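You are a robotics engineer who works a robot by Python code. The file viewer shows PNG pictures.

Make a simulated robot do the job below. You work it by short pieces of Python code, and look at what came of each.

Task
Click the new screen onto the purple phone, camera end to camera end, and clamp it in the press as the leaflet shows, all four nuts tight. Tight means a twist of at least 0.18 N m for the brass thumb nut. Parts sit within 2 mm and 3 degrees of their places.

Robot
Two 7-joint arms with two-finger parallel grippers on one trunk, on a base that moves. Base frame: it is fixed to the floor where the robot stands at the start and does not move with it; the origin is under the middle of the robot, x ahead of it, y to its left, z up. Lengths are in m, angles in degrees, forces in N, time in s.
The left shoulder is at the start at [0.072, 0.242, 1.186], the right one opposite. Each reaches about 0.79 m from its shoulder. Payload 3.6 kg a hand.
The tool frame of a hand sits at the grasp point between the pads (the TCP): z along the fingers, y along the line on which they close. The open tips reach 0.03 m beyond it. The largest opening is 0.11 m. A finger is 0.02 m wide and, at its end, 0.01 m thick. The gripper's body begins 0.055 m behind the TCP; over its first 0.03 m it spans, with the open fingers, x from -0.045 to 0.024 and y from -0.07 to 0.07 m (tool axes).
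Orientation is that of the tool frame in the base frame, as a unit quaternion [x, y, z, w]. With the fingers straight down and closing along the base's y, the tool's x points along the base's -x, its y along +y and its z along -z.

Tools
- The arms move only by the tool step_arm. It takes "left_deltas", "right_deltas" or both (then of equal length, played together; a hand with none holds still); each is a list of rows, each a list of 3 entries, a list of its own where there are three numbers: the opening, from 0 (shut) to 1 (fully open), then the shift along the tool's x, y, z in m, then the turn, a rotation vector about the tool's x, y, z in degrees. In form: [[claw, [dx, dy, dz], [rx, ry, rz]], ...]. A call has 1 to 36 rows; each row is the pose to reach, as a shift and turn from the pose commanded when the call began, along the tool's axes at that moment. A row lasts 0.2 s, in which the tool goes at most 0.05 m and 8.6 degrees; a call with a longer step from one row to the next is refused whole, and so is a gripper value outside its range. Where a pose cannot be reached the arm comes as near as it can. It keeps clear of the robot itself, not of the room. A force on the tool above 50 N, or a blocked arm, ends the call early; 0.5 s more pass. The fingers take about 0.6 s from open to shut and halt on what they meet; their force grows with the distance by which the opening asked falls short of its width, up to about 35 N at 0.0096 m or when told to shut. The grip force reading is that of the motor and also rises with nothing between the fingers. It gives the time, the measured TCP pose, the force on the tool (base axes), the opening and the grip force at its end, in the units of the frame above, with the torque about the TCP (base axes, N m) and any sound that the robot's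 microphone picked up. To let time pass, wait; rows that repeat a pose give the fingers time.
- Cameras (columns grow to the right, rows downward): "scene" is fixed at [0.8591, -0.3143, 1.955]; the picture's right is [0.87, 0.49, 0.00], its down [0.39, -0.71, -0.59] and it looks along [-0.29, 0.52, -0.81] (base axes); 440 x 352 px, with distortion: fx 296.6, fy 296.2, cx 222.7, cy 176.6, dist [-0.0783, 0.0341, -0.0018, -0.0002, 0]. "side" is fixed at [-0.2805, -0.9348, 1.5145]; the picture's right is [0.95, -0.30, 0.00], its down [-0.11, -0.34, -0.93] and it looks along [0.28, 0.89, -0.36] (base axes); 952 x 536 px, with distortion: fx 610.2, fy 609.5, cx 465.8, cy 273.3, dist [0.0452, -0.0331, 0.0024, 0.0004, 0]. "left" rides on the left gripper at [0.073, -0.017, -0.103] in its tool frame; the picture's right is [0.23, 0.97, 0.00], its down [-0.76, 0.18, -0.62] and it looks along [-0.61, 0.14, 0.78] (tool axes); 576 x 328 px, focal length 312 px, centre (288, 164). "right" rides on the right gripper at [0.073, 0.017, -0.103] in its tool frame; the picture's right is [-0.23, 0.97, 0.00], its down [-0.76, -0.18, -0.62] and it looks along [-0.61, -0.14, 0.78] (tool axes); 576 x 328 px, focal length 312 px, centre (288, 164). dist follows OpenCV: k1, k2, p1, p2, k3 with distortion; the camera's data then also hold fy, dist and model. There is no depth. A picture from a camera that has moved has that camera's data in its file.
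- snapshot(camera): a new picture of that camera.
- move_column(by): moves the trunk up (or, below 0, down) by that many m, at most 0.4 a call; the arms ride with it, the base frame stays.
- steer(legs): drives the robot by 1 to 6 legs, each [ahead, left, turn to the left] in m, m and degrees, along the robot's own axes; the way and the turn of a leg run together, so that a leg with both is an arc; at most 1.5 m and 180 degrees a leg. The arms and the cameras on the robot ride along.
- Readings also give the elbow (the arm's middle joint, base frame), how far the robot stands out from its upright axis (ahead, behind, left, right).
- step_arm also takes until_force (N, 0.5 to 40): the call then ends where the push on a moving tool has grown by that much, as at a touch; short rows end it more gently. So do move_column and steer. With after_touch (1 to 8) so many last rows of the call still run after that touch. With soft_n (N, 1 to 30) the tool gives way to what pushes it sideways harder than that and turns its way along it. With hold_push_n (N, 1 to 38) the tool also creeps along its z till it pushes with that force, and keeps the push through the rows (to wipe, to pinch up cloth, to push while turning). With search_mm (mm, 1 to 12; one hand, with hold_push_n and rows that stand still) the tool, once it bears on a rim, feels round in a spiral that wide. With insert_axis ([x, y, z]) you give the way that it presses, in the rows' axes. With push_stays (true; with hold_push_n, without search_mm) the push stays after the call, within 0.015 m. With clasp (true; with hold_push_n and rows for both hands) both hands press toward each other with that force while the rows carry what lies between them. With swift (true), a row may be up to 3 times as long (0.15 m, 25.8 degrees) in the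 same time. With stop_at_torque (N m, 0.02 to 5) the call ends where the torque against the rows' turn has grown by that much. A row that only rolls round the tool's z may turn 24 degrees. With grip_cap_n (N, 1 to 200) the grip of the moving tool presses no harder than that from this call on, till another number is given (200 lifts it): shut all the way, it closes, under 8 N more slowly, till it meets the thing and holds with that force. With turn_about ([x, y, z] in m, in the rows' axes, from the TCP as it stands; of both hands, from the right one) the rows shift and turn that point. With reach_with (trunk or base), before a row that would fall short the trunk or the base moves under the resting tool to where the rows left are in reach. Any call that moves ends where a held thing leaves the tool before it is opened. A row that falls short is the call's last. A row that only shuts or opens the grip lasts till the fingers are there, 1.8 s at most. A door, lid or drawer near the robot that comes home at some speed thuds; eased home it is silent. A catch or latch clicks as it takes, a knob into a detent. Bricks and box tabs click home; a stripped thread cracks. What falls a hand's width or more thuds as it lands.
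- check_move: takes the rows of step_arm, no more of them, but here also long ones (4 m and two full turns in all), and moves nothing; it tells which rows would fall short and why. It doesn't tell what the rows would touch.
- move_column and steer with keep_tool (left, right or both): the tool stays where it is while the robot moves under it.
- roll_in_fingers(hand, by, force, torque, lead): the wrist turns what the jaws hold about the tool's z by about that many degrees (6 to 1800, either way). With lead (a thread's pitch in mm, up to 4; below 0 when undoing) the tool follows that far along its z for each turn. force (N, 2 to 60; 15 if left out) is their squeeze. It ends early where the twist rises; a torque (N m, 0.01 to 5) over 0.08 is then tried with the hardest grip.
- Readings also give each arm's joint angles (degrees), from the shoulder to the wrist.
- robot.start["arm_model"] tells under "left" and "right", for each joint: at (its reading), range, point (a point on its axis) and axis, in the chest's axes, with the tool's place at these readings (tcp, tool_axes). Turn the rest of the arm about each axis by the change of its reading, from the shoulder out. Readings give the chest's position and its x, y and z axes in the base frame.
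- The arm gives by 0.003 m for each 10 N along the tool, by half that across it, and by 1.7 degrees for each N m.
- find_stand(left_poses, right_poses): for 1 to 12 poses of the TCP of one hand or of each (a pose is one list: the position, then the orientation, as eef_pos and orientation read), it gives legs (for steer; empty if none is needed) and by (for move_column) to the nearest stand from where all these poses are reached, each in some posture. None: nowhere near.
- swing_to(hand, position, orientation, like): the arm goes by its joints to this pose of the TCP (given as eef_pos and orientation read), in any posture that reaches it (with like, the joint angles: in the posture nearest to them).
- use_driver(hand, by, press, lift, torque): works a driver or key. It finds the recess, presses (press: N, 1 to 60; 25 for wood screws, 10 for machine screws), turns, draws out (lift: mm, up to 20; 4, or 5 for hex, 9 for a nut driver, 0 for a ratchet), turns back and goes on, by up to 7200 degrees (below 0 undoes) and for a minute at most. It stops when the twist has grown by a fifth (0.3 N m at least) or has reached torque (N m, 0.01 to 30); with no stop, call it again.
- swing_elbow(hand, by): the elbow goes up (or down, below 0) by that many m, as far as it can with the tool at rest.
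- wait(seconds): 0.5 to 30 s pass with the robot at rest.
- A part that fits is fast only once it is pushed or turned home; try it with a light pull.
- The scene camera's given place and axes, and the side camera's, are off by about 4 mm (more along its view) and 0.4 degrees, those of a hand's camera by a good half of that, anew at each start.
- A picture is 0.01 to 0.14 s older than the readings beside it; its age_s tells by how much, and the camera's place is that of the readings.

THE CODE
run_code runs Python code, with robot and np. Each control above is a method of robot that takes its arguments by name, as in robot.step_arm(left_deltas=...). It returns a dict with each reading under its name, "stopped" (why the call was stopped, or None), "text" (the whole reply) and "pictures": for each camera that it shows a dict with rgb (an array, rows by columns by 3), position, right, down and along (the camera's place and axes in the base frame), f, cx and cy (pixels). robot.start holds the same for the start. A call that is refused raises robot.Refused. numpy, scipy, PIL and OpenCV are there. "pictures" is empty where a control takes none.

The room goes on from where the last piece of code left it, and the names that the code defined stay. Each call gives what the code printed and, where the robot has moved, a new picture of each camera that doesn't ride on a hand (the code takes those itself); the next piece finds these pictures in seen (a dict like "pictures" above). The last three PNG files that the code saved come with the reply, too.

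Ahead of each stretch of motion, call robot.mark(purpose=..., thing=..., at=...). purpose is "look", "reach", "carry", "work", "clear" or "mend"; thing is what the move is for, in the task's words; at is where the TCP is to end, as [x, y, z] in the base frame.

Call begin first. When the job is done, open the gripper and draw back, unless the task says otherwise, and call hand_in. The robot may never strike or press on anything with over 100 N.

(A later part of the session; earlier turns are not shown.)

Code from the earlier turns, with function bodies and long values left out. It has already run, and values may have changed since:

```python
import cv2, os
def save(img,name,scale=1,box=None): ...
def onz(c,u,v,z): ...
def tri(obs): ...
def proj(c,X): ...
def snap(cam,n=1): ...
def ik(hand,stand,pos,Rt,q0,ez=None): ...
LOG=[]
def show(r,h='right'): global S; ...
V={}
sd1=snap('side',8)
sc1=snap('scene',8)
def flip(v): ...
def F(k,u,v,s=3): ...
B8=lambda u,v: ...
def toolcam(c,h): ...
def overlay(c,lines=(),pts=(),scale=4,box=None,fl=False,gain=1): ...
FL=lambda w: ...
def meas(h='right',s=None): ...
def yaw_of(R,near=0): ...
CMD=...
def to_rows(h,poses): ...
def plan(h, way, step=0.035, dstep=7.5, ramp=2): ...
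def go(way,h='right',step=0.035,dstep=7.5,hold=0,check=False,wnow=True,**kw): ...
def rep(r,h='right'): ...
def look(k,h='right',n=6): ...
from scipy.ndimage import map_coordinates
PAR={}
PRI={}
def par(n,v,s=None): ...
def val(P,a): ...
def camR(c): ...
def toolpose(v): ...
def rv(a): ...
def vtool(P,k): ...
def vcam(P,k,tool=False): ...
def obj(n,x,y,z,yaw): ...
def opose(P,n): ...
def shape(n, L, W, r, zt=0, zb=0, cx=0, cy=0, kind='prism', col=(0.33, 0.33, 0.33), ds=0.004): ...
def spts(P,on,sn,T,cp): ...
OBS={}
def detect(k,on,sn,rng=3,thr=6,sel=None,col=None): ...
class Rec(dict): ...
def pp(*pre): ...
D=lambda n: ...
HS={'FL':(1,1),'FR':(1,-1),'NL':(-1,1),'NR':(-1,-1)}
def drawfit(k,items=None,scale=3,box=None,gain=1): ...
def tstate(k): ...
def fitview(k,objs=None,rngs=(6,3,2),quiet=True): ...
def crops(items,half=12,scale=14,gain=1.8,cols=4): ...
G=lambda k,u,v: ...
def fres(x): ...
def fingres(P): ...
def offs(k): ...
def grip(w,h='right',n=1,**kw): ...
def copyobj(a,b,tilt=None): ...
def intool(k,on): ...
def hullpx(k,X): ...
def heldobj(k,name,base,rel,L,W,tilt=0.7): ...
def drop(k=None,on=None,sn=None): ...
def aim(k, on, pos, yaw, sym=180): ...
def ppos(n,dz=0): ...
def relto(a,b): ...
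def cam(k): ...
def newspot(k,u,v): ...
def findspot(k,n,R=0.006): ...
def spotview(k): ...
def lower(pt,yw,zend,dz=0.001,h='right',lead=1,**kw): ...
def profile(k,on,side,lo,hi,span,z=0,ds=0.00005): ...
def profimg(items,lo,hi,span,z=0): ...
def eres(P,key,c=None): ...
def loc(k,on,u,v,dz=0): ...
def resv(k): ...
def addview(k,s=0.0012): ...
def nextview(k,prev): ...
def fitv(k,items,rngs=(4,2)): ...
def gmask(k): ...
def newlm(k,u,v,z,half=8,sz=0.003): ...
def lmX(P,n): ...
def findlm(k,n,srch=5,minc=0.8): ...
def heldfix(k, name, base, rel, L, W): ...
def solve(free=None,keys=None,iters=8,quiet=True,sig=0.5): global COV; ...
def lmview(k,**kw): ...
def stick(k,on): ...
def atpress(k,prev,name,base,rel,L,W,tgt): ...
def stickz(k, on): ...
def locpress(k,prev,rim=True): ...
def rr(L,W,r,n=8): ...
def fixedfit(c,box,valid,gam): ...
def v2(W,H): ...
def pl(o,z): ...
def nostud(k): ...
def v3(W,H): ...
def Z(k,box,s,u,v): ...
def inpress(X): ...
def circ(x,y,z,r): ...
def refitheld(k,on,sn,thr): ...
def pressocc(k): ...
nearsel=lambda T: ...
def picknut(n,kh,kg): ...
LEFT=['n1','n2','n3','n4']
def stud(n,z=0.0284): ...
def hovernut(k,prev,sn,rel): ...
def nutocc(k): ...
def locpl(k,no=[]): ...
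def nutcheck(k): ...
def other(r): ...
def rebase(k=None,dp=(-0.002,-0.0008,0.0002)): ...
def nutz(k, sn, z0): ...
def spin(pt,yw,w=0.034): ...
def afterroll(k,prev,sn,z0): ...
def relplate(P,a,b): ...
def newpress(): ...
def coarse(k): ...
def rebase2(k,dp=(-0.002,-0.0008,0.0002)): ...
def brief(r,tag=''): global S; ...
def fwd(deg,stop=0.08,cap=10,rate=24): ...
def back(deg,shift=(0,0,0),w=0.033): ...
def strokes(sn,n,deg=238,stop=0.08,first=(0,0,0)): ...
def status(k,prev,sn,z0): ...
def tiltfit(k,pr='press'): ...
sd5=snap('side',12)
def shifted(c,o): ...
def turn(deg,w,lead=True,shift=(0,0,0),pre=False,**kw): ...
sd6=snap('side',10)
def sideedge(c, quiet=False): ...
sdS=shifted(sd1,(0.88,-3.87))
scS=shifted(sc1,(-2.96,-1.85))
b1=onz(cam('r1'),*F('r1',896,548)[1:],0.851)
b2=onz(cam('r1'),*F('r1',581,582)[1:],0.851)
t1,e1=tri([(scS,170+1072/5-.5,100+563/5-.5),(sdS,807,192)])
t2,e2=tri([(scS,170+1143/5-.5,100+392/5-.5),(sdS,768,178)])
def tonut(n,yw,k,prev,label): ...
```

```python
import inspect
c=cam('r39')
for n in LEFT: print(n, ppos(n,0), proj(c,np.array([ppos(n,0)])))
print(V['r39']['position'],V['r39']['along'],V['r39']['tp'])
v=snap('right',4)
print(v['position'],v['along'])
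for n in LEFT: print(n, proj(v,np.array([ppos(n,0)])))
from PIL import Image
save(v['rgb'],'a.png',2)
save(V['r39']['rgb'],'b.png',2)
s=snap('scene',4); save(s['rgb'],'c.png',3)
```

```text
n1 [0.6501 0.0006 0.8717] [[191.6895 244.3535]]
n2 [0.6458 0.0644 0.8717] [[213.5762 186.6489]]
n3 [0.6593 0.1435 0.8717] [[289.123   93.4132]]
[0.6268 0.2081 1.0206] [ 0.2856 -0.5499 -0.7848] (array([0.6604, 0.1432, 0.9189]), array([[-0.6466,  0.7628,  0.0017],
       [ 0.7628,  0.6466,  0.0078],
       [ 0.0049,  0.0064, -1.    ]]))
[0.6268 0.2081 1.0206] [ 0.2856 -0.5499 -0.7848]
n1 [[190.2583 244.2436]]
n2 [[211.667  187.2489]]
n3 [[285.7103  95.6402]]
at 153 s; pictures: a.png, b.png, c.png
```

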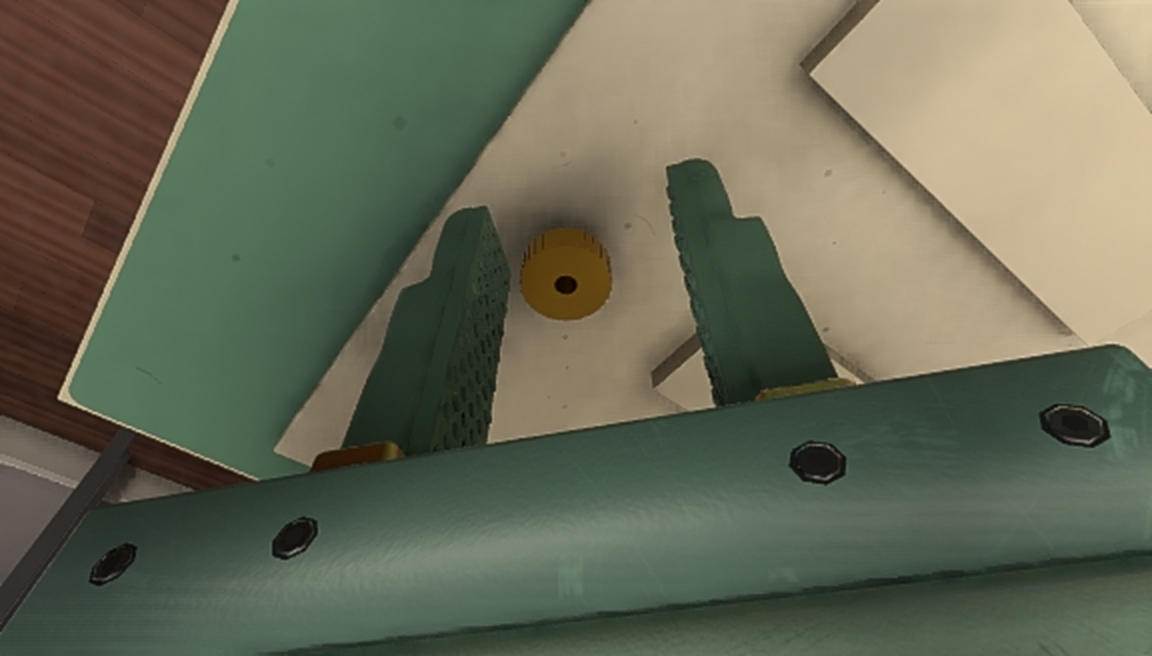

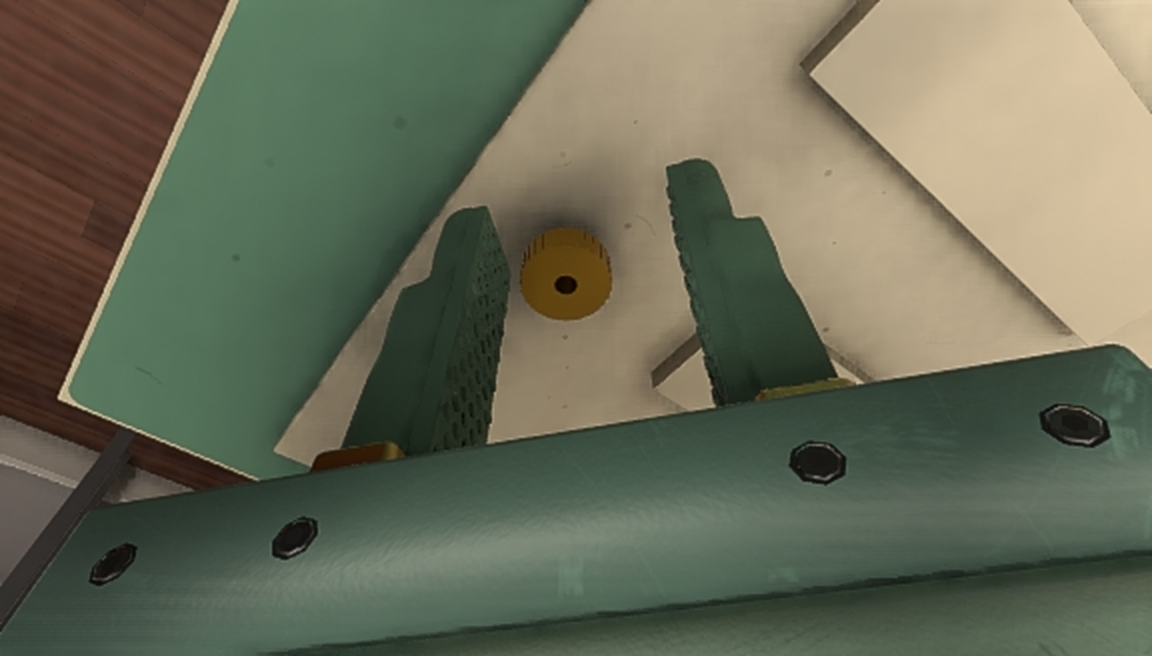

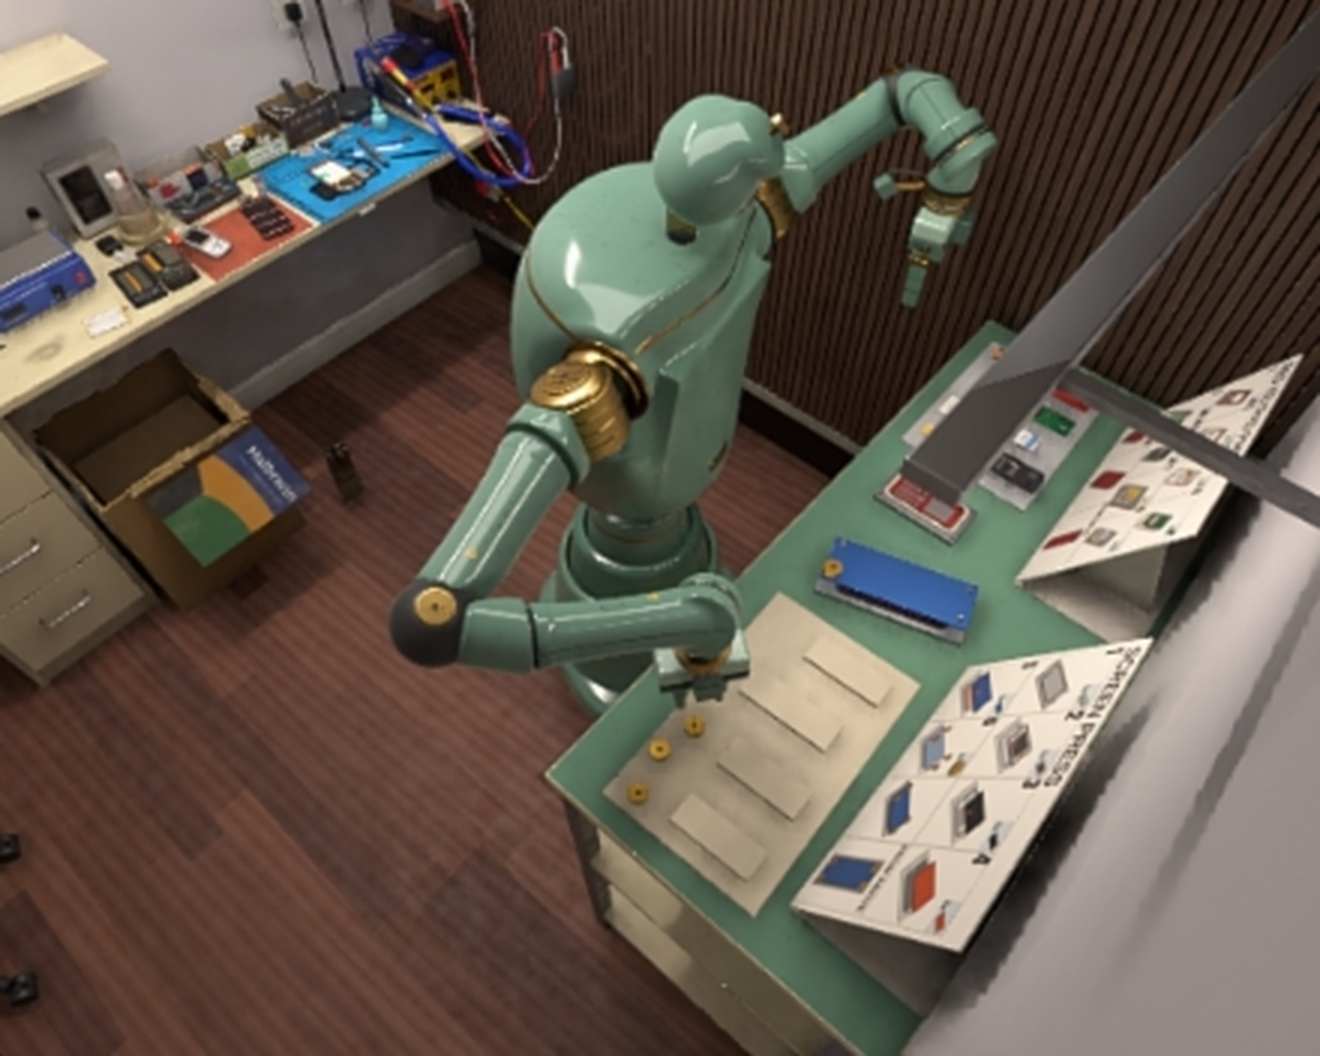

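```python
c=cam('r39')
print('hand:',onz(c,282.6,142,0.8717))
sc=shifted(s,(-2.96,-1.85))
for (u,v_) in [(694,725),(659,747),(638,791)]:
    print('scene',onz(sc,(u+.5)/3-.5,(v_+.5)/3-.5,0.8717))
print('mat corner hand',onz(c,275/2,450/2,0.857),'scene',onz(sc,604/3,791/3,0.857))
print('table corner hand',onz(c,60/2,398/2,0.855),'scene',onz(sc,547/3,773/3,0.855))
print([ (q,len(OBS[q])) for q in OBS if q[1] in('n1','n2','n3')])
print([ (q,len(OBS[q])) for q in OBS if q[0]=='r39'])
save(overlay(sc,pts=[[ppos(n)] for n in LEFT]+[[meas()[0]]],scale=8,box=(180,200,300,300)),'a.png')
sd=shifted(snap('side',4),(0.88,-3.87))
print(proj(sd,np.array([ppos(n) for n in LEFT])))
save(overlay(sd,pts=[[ppos(n)] for n in LEFT]+[[meas()[0]]],scale=7,box=(660,230,840,370)),'b.png')
```

```text
hand: [0.6697 0.1151 0.8717]
scene [0.6703 0.1164 0.8717]
scene [0.6452 0.0679 0.8717]
scene [0.6505 0.0045 0.8717]
mat corner hand [ 0.608  -0.0151  0.857 ] scene [ 0.612  -0.0126  0.857 ]
table corner hand [ 0.5323 -0.0236  0.855 ] scene [ 0.5357 -0.0274  0.855 ]
[(('r0', 'n1', 'nut'), 36), (('r0', 'n1', 'nh'), 12), (('r19', 'n1', 'nut'), 36), (('r19', 'n1', 'nh'), 12), (('r0', 'n2', 'nut'), 36), (('r0', 'n2', 'nh'), 12), (('r19', 'n2', 'nut'), 24), (('r19', 'n2', 'nh'), 12), (('r24', 'n2', 'nut'), 3), (('r0', 'n3', 'nut'), 36), (('r0', 'n3', 'nh'), 12), (('r19', 'n3', 'nut'), 9), (('r19', 'n3', 'nh'), 7), (('r24', 'n3', 'nut'), 18), (('r24', 'n3', 'nh'), 6)]
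[]
[[745.9134 354.9176]
 [723.8325 341.9447]
 [705.7103 326.2452]]
at 153 s; pictures: a.png, b.png
```

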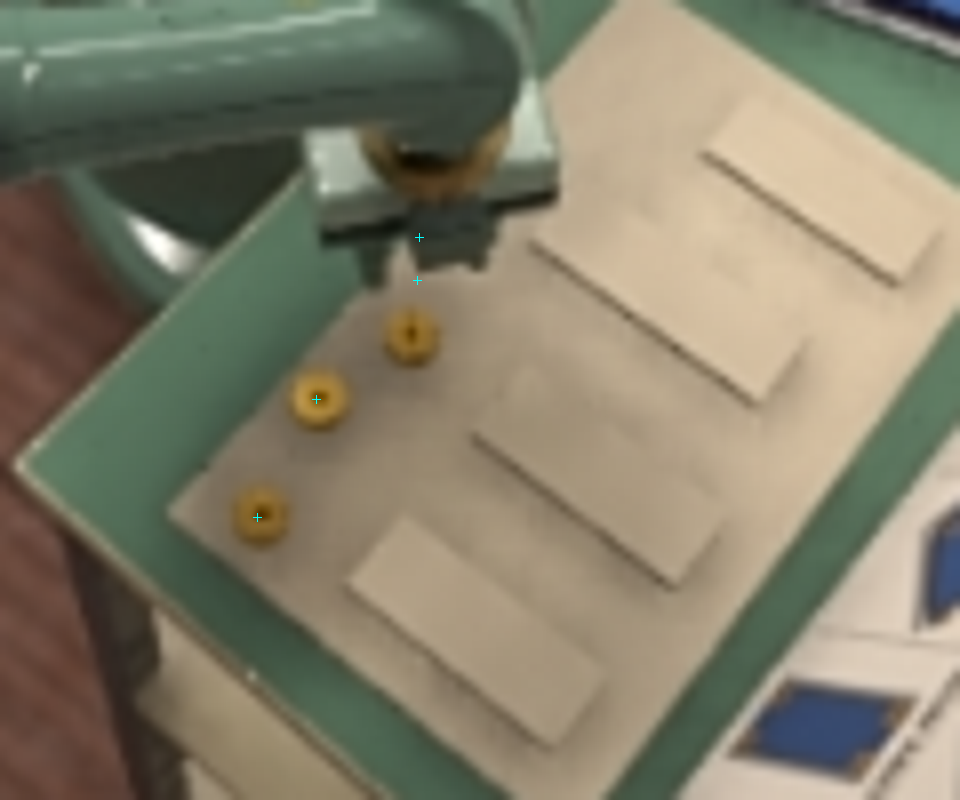

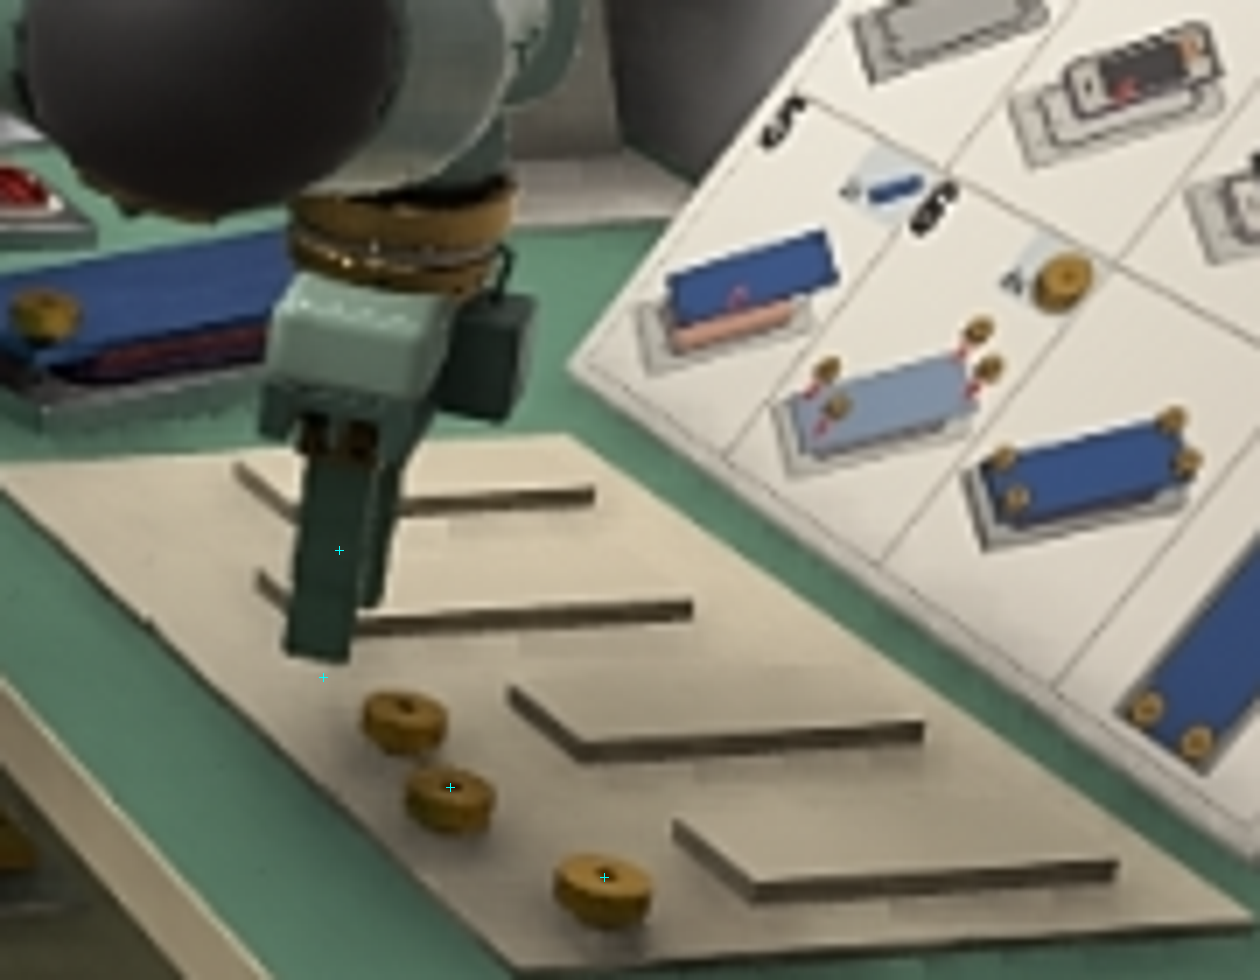

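```python
old=ppos('n3');new=np.array([0.6697,0.1151,0.8717])
tiles=[]
for k in V:
    if V[k].get('h')!='right': continue
    try: c=cam(k)
    except Exception as e: continue
    P_=np.array([old,new]);z=(P_-c['position'])@c['along'];uv=proj(c,P_)
    if (z>0).all() and any((0<=a<576 and 0<=b<328) for a,b in uv):
        print(k,uv.round(0).tolist(),V[k]['S']['t'])
        im=overlay(c,pts=[[old],[new]],scale=1);cv2.putText(im,k,(5,20),0,0.7,(255,255,0),2);tiles.append(im)
tiles=tiles[-6:]
while len(tiles)%2: tiles.append(tiles[0]*0)
save(np.vstack([np.hstack(tiles[i:i+2]) for i in range(0,len(tiles),2)]),'a.png')
print(LOG[-1][2]['text'])
print(LOG[-2][2]['text'])
```

```text
r0 [[230.0, 57.0], [213.0, 70.0]] 3.3
r10 [[299.0, 231.0], [328.0, 214.0]] 28.3
r11 [[302.0, 279.0], [335.0, 263.0]] 29.6
r12 [[301.0, 279.0], [334.0, 262.0]] 31.5
r19 [[195.0, 222.0], [216.0, 206.0]] 51.2
r20 [[176.0, 286.0], [200.0, 270.0]] 54.6
r24 [[419.0, 169.0], [457.0, 146.0]] 64.9
r25 [[453.0, 229.0], [504.0, 205.0]] 67.4
r34 [[492.0, 296.0], [520.0, 300.0]] 92.6
r35 [[498.0, 293.0], [527.0, 295.0]] 124.7
r39 [[289.0, 93.0], [283.0, 142.0]] 152.8
t: 152.8
left_eef_pos: [0.6806, 0.806, 1.1442]
left_orientation: [0.0, 1.0, -0.001, -0.001]
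left_force: [-0.2, 0.2, -0.2]
left_torque: [0.0, -0.01, -0.03]
left_grip_width: 0.11
left_grip_force: 0.0
left_joint angles: [130.2, 69.3, -92.0, 130.0, 164.0, -130.3, 111.0]
left_elbow: [0.533, 1.0429, 1.2519]
right_eef_pos: [0.6583, 0.1437, 0.9188]
right_orientation: [0.421, 0.907, 0.004, 0.0]
right_force: [0.1, -0.4, 0.2]
right_torque: [-0.03, -0.01, -0.01]
right_grip_width: 0.0397
right_grip_force: 0.1
right_joint angles: [117.2, 91.5, -125.3, 134.5, -129.9, 93.5, -114.0]
right_elbow: [0.4363, -0.0346, 1.1705]
right joints allow a turn about the tool's z of: [280.0, -50.0]
trunk travel left (down, up): [-0.299, 0.464]
robot x, y, heading: [0.3412, 0.5203, 0.1]
stands out: [0.393, 0.326, 0.587, 0.621]
chest position: [0.3981, 0.5209, 1.1847]
chest axes: [[0.9888, 0.0002, -0.1491], [-0.0002, 1.0, -0.0001], [0.1491, 0.0001, 0.9888]]
t: 149.8
left_eef_pos: [0.6806, 0.806, 1.1442]
left_orientation: [0.0, 1.0, -0.001, -0.001]
left_force: [0.5, 0.0, 0.7]
left_mean force: [-0.35, -0.04, -0.1]
left_torque: [0.02, 0.01, -0.02]
left_grip_width: 0.11
left_grip_force: 0.0
left_joint angles: [130.2, 69.3, -92.0, 130.0, 164.0, -130.3, 111.0]
left_elbow: [0.533, 1.0429, 1.2519]
right_eef_pos: [0.7332, 0.4146, 0.921]
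right_orientation: [-0.061, 0.998, 0.001, 0.003]
right_force: [0.1, -0.1, 0.1]
right_mean force: [0.69, -0.59, -0.36]
right_torque: [0.01, -0.04, 0.02]
right_grip_width: 0.0397
right_grip_force: 0.1
right_joint angles: [112.9, 27.3, -120.2, 120.1, -111.7, 74.7, -118.1]
right_elbow: [0.6993, 0.156, 1.2405]
right joints allow a turn about the tool's z of: [330.0, -60.0]
trunk travel left (down, up): [-0.299, 0.464]
robot x, y, heading: [0.3411, 0.5203, 0.1]
stands out: [0.444, 0.326, 0.587, 0.433]
chest position: [0.3981, 0.5208, 1.1848]
chest axes: [[0.9888, 0.0003, -0.1491], [-0.0003, 1.0, 0.0], [0.1491, 0.0001, 0.9888]]
at 153 s; pictures: a.png
```

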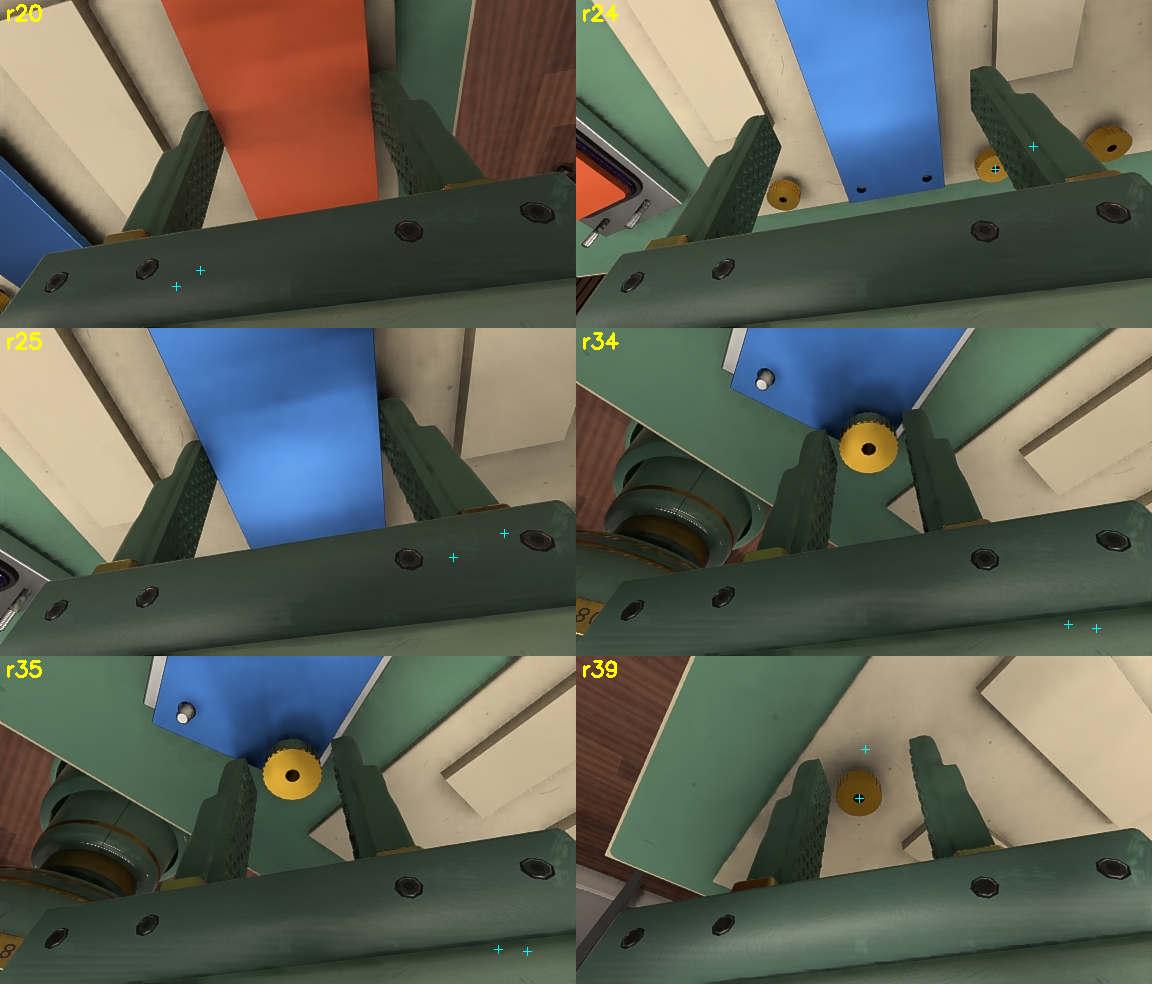

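```python
found=[]
def scan(name,o,d=0):
    if isinstance(o,dict):
        if 'rgb' in o and isinstance(o['rgb'],np.ndarray):
            if o['rgb'].shape[:2] in((536,952),(352,440)): found.append((name,o))
        elif d<3:
            for k_,v_ in list(o.items()): scan(name+'/'+str(k_),v_,d+1)
    elif isinstance(o,(list,tuple)) and d<2 and len(o)<300:
        for i_,v_ in enumerate(o): scan(name+'/%d'%i_,v_,d+1)
for nm,o in list(globals().items()):
    if nm not in('found','__builtins__'): scan(nm,o)
print([(n,o['rgb'].shape[0]) for n,o in found])
print([(i,l[2]['t'],list(l[2]['pictures'].keys())) for i,l in enumerate(LOG)][-30:])
tiles=[]
for n,o in found:
    box=(680,300,780,375) if o['rgb'].shape[0]==536 else (190,215,270,275)
    im=np.array(Image.fromarray(o['rgb']).crop(box).resize((320,240),Image.BICUBIC));cv2.putText(im,n,(5,20),0,0.6,(255,0,0),2);tiles.append(im)
tiles=tiles[:24]
while len(tiles)%4: tiles.append(tiles[0]*0)
save(np.vstack([np.hstack(tiles[i:i+4]) for i in range(0,len(tiles),4)]),'a.png')
```

```text
[('seen/scene', 352), ('seen/side', 536), ('P/scene', 352), ('P/side', 536), ('s', 352), ('sc', 352), ('sd', 536), ('sd1', 536), ('sc1', 352), ('sd2', 536), ('sc2', 352), ('sd3', 536), ('sc3', 352), ('sd4', 536), ('sd5', 536), ('sc5', 352), ('sd6', 536), ('sdS', 536), ('scS', 352)]
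[(14, 39.0, []), (15, 39.7, []), (16, 43.2, []), (17, 46.8, []), (18, 48.2, []), (19, 51.2, []), (20, 52.9, []), (21, 54.6, []), (22, 58.9, []), (23, 61.1, []), (24, 61.6, []), (25, 62.8, []), (26, 64.9, []), (27, 66.3, []), (28, 67.4, []), (29, 70.6, []), (30, 75.4, []), (31, 76.0, []), (32, 78.4, []), (33, 79.7, []), (34, 80.9, []), (35, 83.2, []), (36, 85.0, []), (37, 88.7, []), (38, 89.8, []), (39, 90.4, []), (40, 92.6, []), (41, 124.7, []), (42, 149.8, []), (43, 152.8, [])]
at 153 s; pictures: a.png
```

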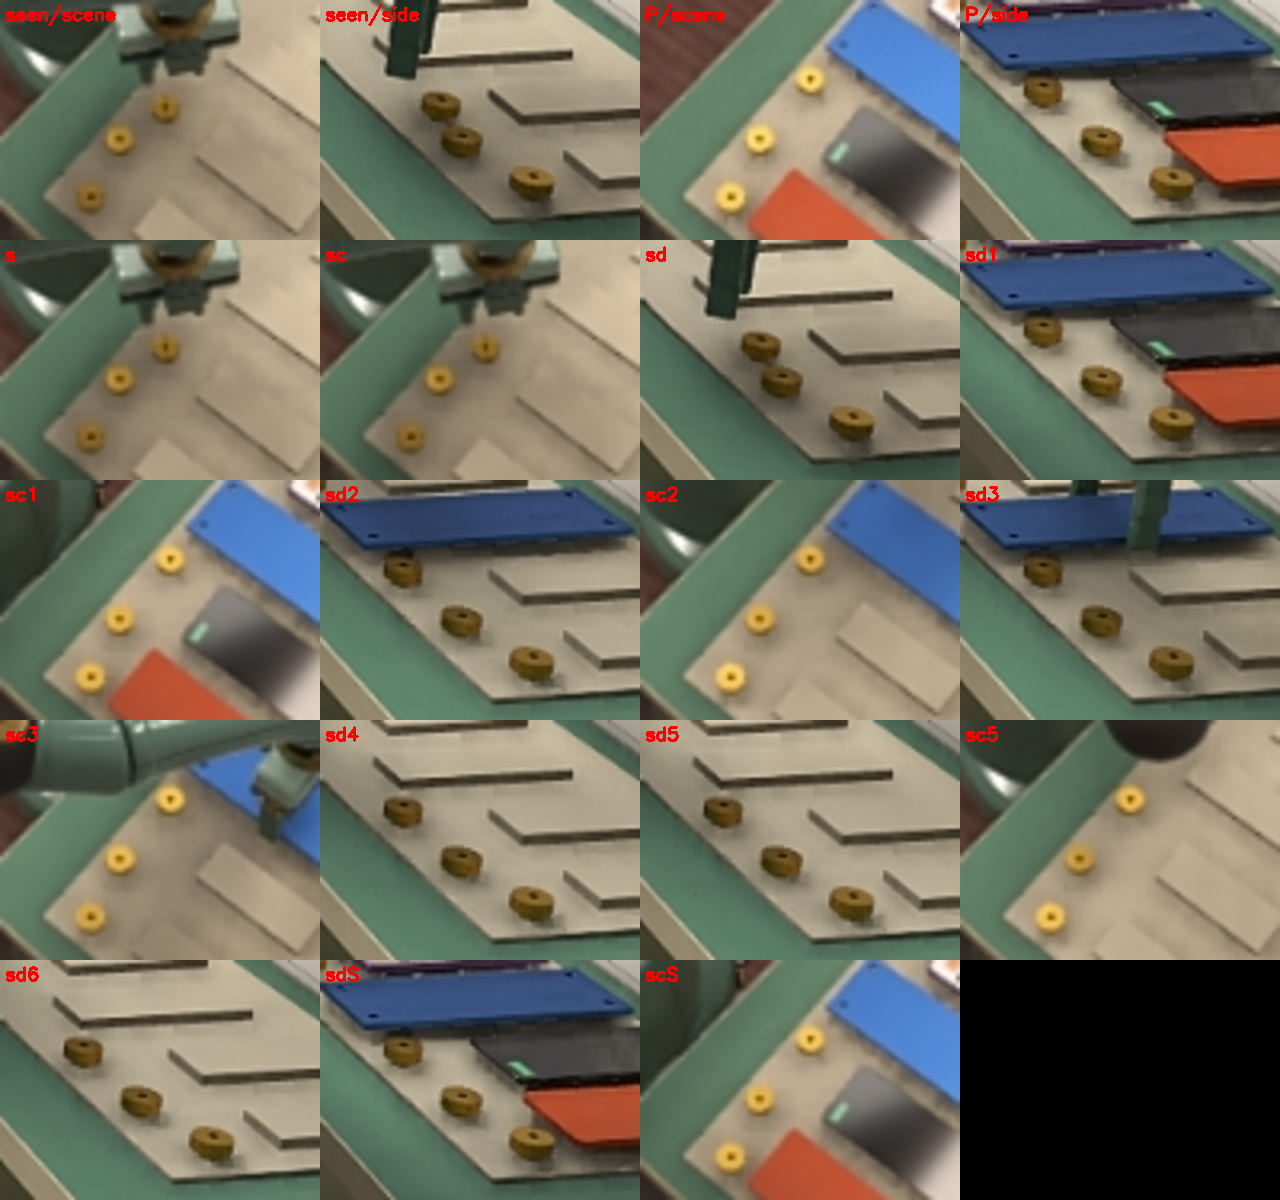

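```python
keep=CMD['right'];CMD['right']=dict(LOG[-2][1])
p0=CMD['right']['p'];y0=CMD['right']['yaw'];dp=np.array([-0.002,-0.0006,0.0002]);pt=ppos('n3',0.05)-dp;yw=-50
Q=plan('right',[(p0+[0,0,0.02],y0,0.04),(p0*0.8+pt*0.2+[0,0,0.03],y0*0.8+yw*0.2,0.04),(p0*0.12+pt*0.88+[0,0,0.02],yw,0.04),(pt,yw,0.04)],0.036,7.5)
print(CMD['right']);print(Q)
CMD['right']=keep
for l in LOG: print(l[2]['t'],l[2]['right_eef_pos'],'%.0f'%l[1]['yaw'],l[2]['right_joint angles'],l[2]['right_elbow'])
```

```text
{'p': array([0.7374, 0.4155, 0.922 ]), 'R': Rotation.from_matrix(array([[-0.993 , -0.1181,  0.008 ],
                            [-0.1182,  0.993 , -0.0046],
                            [-0.0074, -0.0055, -1.    ]])), 'yaw': np.float64(6.786743065548478), 'w': 0.04}
[[  0.7374   0.4155   0.934    6.7867   0.04  ]
 [  0.7336   0.402    0.9481   4.0238   0.04  ]
 [  0.7239   0.3676   0.9518  -3.1782   0.04  ]
 [  0.7154   0.3372   0.9518 -10.6675   0.04  ]
 [  0.7084   0.3123   0.9514 -18.1568   0.04  ]
 [  0.702    0.2892   0.9507 -25.6462   0.04  ]
 [  0.6955   0.266    0.9496 -33.1355   0.04  ]
 [  0.6882   0.2402   0.948  -40.6249   0.04  ]
 [  0.6791   0.2074   0.9451 -47.5642   0.04  ]
 [  0.6694   0.1731   0.9408 -50.       0.04  ]
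 [  0.6639   0.1534   0.9286 -50.       0.04  ]
 [  0.6613   0.1441   0.9215 -50.       0.04  ]]
7.9 [0.7355, 0.3838, 1.029] -5 [117.8, 38.3, -105.1, 122.9, -107.2, 95.2, -122.2] [0.665, 0.1059, 1.2646]
10.2 [0.8055, 0.2974, 0.9393] -10 [108.8, 46.7, -113.8, 109.8, -113.8, 85.8, -133.7] [0.649, 0.0666, 1.2161]
11.7 [0.8086, 0.2944, 0.8998] -10 [103.7, 45.8, -114.9, 107.4, -116.2, 81.3, -132.1] [0.6577, 0.073, 1.1952]
12.6 [0.809, 0.2943, 0.9001] -10 [103.7, 45.8, -114.8, 107.2, -116.1, 81.3, -132.3] [0.6577, 0.073, 1.1952]
18.1 [0.8257, 0.3842, 0.956] -177 [93.6, 33.9, -91.0, 101.7, -128.1, 105.7, 31.6] [0.6902, 0.1248, 1.1634]
20.0 [0.8279, 0.4513, 0.9039] -177 [87.9, 22.0, -92.5, 93.3, -131.6, 101.5, 37.4] [0.7094, 0.1877, 1.1299]
22.6 [0.8289, 0.4485, 0.899] -177 [87.3, 22.2, -92.7, 92.8, -131.8, 100.7, 37.3] [0.7103, 0.1869, 1.1247]
24.0 [0.8281, 0.4493, 0.8987] -177 [87.2, 22.3, -92.8, 92.9, -131.8, 100.7, 37.3] [0.7103, 0.1869, 1.1247]
25.5 [0.8304, 0.4389, 0.959] -178 [94.0, 24.7, -90.7, 96.3, -128.1, 106.3, 36.1] [0.71, 0.1767, 1.1623]
28.3 [0.7855, 0.1008, 0.9373] -189 [91.3, 75.2, -92.0, 104.7, -124.2, 98.5, 8.8] [0.5209, -0.0128, 1.1712]
29.6 [0.7847, 0.1001, 0.8933] -190 [85.4, 73.8, -92.8, 102.6, -123.9, 90.7, 12.5] [0.5255, -0.0134, 1.1579]
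31.5 [0.7847, 0.0986, 0.8944] -190 [85.3, 73.9, -92.6, 102.5, -123.8, 90.6, 12.4] [0.5259, -0.0136, 1.1601]
35.9 [0.8246, 0.4481, 0.9057] -177 [88.1, 23.0, -92.3, 94.8, -131.7, 101.6, 38.2] [0.7097, 0.1825, 1.1295]
36.6 [0.8258, 0.4491, 0.9029] -177 [87.8, 22.8, -92.4, 94.4, -131.8, 101.3, 38.1] [0.7144, 0.1823, 1.1268]
39.0 [0.8251, 0.4496, 0.9013] -177 [87.6, 22.5, -92.6, 93.9, -131.9, 101.2, 38.1] [0.7094, 0.1837, 1.1251]
39.7 [0.8251, 0.4493, 0.9012] -177 [87.6, 22.5, -92.6, 94.0, -131.9, 101.2, 38.1] [0.714, 0.1856, 1.1257]
43.2 [0.827, 0.4488, 0.9104] -177 [88.7, 22.4, -92.4, 93.7, -131.0, 102.1, 37.3] [0.7114, 0.1842, 1.1366]
46.8 [0.8264, 0.4489, 0.9028] -177 [87.7, 22.2, -92.7, 93.1, -131.5, 101.1, 37.5] [0.7116, 0.1839, 1.1312]
48.2 [0.8291, 0.4388, 0.9563] -178 [93.7, 24.6, -90.9, 96.3, -128.2, 105.8, 36.2] [0.7081, 0.1741, 1.1606]
51.2 [0.7575, 0.0058, 0.9595] -190 [93.4, 85.2, -90.9, 98.1, -122.6, 101.5, -7.9] [0.4694, -0.0341, 1.178]
52.9 [0.7572, 0.0053, 0.8959] -190 [85.4, 83.0, -93.5, 95.5, -118.9, 87.8, -2.0] [0.4799, -0.0287, 1.1691]
54.6 [0.757, 0.0054, 0.8964] -190 [85.4, 82.9, -93.3, 95.4, -119.0, 88.1, -2.1] [0.4839, -0.0275, 1.1675]
58.9 [0.8279, 0.4508, 0.907] -177 [89.5, 22.2, -93.4, 93.8, -130.3, 101.0, 38.3] [0.7119, 0.1867, 1.1349]
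61.1 [0.8287, 0.4485, 0.9044] -177 [89.2, 22.4, -93.6, 93.8, -130.3, 100.7, 37.9] [0.7133, 0.1881, 1.1334]
61.6 [0.8283, 0.4482, 0.9039] -177 [89.1, 22.5, -93.6, 93.9, -130.4, 100.6, 38.0] [0.7126, 0.1833, 1.1313]
62.8 [0.8305, 0.4401, 0.957] -178 [95.0, 24.6, -91.8, 96.5, -127.1, 105.5, 36.7] [0.7115, 0.1752, 1.1652]
64.9 [0.7684, 0.2014, 0.9512] -191 [94.1, 67.8, -92.5, 117.8, -126.7, 102.5, 28.7] [0.5643, -0.0018, 1.1707]
66.3 [0.7673, 0.2016, 0.8937] -191 [86.0, 66.2, -94.0, 115.2, -129.6, 93.9, 33.0] [0.5664, 0.0059, 1.1457]
67.4 [0.768, 0.2015, 0.8927] -191 [85.9, 66.4, -93.9, 115.5, -129.8, 93.6, 33.3] [0.5656, 0.0025, 1.1481]
70.6 [0.8247, 0.4476, 0.923] -177 [91.2, 22.9, -93.0, 95.5, -129.6, 102.4, 38.5] [0.7142, 0.1842, 1.1425]
75.4 [0.825, 0.4499, 0.9067] -177 [89.4, 22.5, -93.6, 94.5, -130.6, 100.7, 39.0] [0.7114, 0.1868, 1.1328]
76.0 [0.8272, 0.4492, 0.9067] -177 [89.3, 22.4, -93.6, 94.2, -130.5, 100.6, 38.8] [0.7129, 0.1862, 1.1336]
78.4 [0.6942, 0.3084, 0.9217] -177 [89.2, 56.6, -95.5, 134.3, -134.5, 101.4, 44.4] [0.6126, 0.0346, 1.1495]
79.7 [0.6943, 0.3056, 0.894] -177 [85.4, 56.1, -97.4, 132.4, -137.8, 98.2, 45.3] [0.6084, 0.036, 1.1331]
80.9 [0.6955, 0.3059, 0.8943] -177 [85.5, 56.0, -97.3, 132.3, -137.6, 98.3, 45.2] [0.6084, 0.036, 1.1331]
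83.2 [0.733, 0.4191, 0.9289] -177 [89.4, 33.0, -92.5, 120.1, -134.1, 105.8, 51.3] [0.69, 0.1338, 1.1356]
85.0 [0.7355, 0.4183, 0.9256] -177 [89.1, 33.1, -92.7, 119.6, -134.1, 105.4, 51.0] [0.6922, 0.1302, 1.1371]
88.7 [0.7338, 0.4168, 0.9256] -310 [69.4, 30.9, -71.2, 120.1, -158.8, 131.8, 164.4] [0.667, 0.1426, 1.0528]
89.8 [0.7339, 0.4167, 0.9256] -310 [69.4, 30.9, -71.2, 120.1, -158.8, 131.8, 164.3] [0.667, 0.1426, 1.0528]
90.4 [0.7326, 0.417, 0.9255] -310 [69.5, 30.9, -71.1, 120.0, -158.7, 131.8, 164.3] [0.6689, 0.1431, 1.055]
92.6 [0.7333, 0.418, 0.9244] -135 [96.3, 32.2, -101.0, 119.6, -127.1, 96.3, 13.6] [0.6968, 0.1365, 1.1657]
124.7 [0.735, 0.4149, 0.922] -135 [97.3, 32.5, -102.6, 119.8, -126.5, 94.9, 15.9] [0.6963, 0.1341, 1.1713]
149.8 [0.7332, 0.4146, 0.921] 7 [112.9, 27.3, -120.2, 120.1, -111.7, 74.7, -118.1] [0.6993, 0.156, 1.2405]
152.8 [0.6583, 0.1437, 0.9188] -50 [117.2, 91.5, -125.3, 134.5, -129.9, 93.5, -114.0] [0.4363, -0.0346, 1.1705]
at 153 s; pictures: none, as the robot has not moved
```

```python
for q in [q for q in OBS if q[1]=='n3']: OBS.pop(q)
print(PRI['n3.x'],PRI['n3.z'])
for a,val in zip('xy',(0.6697,0.1151)):
    PAR['n3.'+a]=val;PRI['n3.'+a]=(val,PRI['n3.'+a][1])
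k='r39'
for rng in(7,4,2):
    detect(k,'mat','mat',rng,thr=25,sel=lambda T:nearsel(T)&(T[:,3]!=0))
    detect(k,'n3','nut',rng,thr=12);detect(k,'n3','nh',rng,thr=25)
    o=lmview(k,srch=rng);solve()
print(o);resv(k);tstate(k);intool(k,'n3');print(ppos('n3'));save(drawfit(k,gain=1.2),'a.png')
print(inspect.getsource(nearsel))
print('pedestal corners',onz(cam(k),326,187,0.857),onz(cam(k),400,33,0.857))
```

```text
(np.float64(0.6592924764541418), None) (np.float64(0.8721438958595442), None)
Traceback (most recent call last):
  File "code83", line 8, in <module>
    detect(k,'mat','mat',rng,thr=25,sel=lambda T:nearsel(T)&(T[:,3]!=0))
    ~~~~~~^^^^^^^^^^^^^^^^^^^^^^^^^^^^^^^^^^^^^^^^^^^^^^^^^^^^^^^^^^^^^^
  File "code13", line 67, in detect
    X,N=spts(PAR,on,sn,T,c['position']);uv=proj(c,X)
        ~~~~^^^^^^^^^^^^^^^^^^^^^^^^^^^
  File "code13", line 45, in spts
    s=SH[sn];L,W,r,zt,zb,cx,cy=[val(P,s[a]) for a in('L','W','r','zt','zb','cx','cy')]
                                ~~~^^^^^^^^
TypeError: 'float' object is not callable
at 153 s; pictures: none, as the robot has not moved
```

```python
import linecache
import re,types
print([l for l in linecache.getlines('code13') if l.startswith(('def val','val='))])
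def val(P,a): return P[a] if isinstance(a,str) else (a(P) if callable(a) else a)
def chk():
    names=set()
    for i in range(1,200):
        for l in linecache.getlines('code%d'%i):
            m=re.match(r'def (\w+)',l) or re.match(r'(\w+)=lambda',l)
            if m: names.add(m.group(1))
    print('no longer functions:',[n for n in names if not callable(globals().get(n))])
chk()
k='r39'
for rng in(7,4,2):
    detect(k,'mat','mat',rng,thr=25,sel=lambda T:nearsel(T)&(T[:,3]!=0))
    detect(k,'n3','nut',rng,thr=12);detect(k,'n3','nh',rng,thr=25)
    o=lmview(k,srch=rng);solve()
print(o);resv(k);tstate(k);intool(k,'n3');print(ppos('n3'));save(drawfit(k,gain=1.2),'a.png')
print('pedestal corners',onz(cam(k),326,187,0.857),onz(cam(k),400,33,0.857))
```

```text
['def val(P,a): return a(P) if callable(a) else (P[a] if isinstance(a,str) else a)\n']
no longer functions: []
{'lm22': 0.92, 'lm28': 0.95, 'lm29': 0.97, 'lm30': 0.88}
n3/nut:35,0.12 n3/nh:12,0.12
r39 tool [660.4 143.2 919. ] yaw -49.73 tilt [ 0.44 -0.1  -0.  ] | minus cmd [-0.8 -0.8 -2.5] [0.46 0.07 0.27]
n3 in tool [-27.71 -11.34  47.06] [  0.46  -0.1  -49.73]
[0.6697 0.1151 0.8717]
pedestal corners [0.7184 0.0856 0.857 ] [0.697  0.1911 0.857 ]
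at 153 s; pictures: a.png
```

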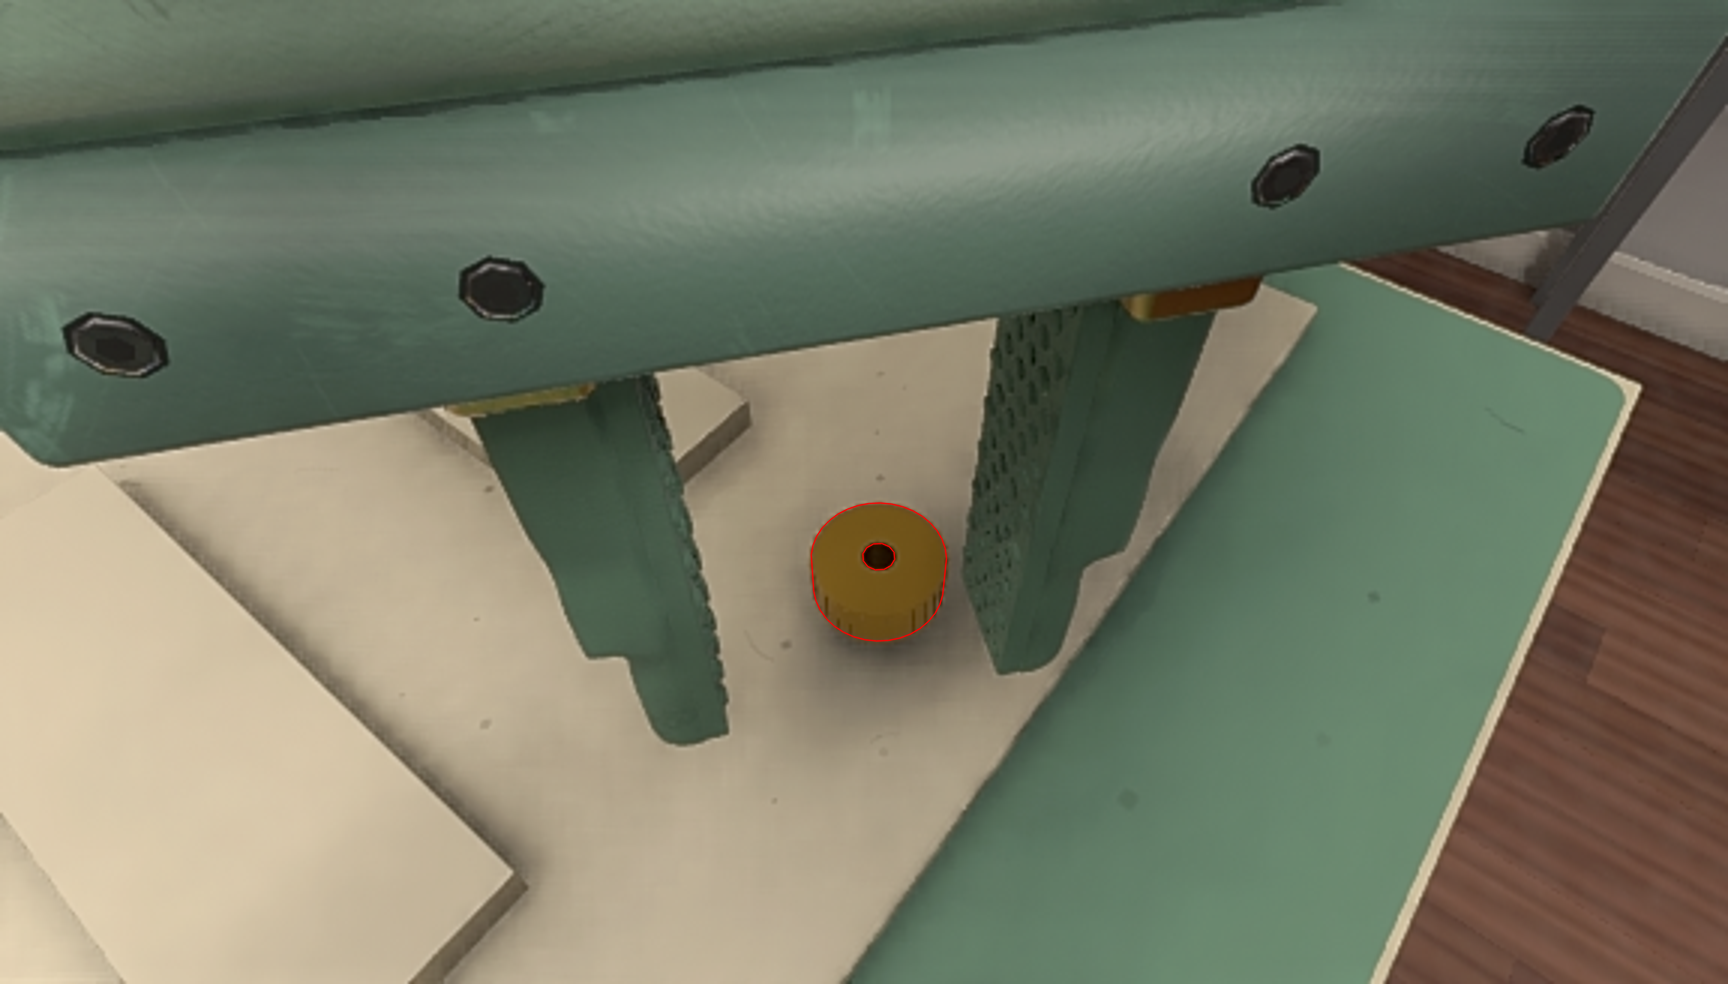

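```python
print([ (j['range']) for j in robot.start['arm_model']['right']['joints']] if 'joints' in robot.start['arm_model']['right'] else robot.start['arm_model']['right'])
rebase2('r39');print(CMD['right'])
dp,dy=offs('r39');tgt=ppos('n3',PAR['g.z']-0.007)-dp;p0=CMD['right']['p']
way=[(np.r_[tgt[:2]*0.9+p0[:2]*0.1,p0[2]-0.004],-63,0.04),(np.r_[tgt[:2],tgt[2]+0.011],-65,0.04),(tgt,-65,0.04)]
print(plan('right',way,0.012,6));go(way,step=0.012,dstep=6,check=True)
```

```text
{'at': [132.22, 24.86, -96.54, 104.21, -94.08, 110.27, -137.97], 'range': [[-66.0, 170.0], [-23.0, 147.0], [-147.0, 147.0], [2.0, 144.0], [-164.0, 164.0], [-164.0, 164.0], [-172.0, 172.0]], 'point': [[0.0194, -0.1738, 0.0002], [0.0194, -0.2418, 0.0002], [0.0823, -0.2812, 0.0573], [0.2402, -0.3467, 0.1962], [0.2812, -0.2621, 0.2186], [0.3222, -0.0708, 0.2266], [0.3302, -0.0708, 0.1722]], 'axis': [[0.0, -1.0, -0.0001], [0.6723, 0.0001, -0.7403], [0.6717, -0.4204, 0.6099], [-0.6324, 0.1033, 0.7677], [0.209, 0.9771, 0.0407], [-0.5007, 0.6432, -0.5794], [0.146, 0.0002, -0.9893]], 'slides': [False, False, False, False, False, False, False], 'tcp': [0.3499, -0.0707, 0.0386], 'tool_axes': [[-0.9893, -0.0003, -0.146], [-0.0003, 1.0, 0.0001], [0.146, 0.0002, -0.9893]]}
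{'p': array([0.6624, 0.144 , 0.9188]), 'R': Rotation.from_matrix(array([[-0.6464,  0.763 ,  0.0027],
                            [ 0.763 ,  0.6463,  0.0072],
                            [ 0.0038,  0.0067, -1.    ]])), 'yaw': np.float64(-49.732437384062024), 'w': 0.0397}
[[  0.6634   0.1409   0.9188 -51.2665   0.0397]
 [  0.6654   0.1348   0.9185 -54.3493   0.0398]
 [  0.6685   0.1256   0.9173 -59.0587   0.0399]
 [  0.6711   0.1177   0.9133 -63.6942   0.04  ]
 [  0.6717   0.1159   0.9039 -65.       0.04  ]
 [  0.6717   0.1159   0.8974 -65.       0.04  ]
 [  0.6717   0.1159   0.8941 -65.       0.04  ]]
7 every row is in reach
at 153 s; pictures: scene, side
```

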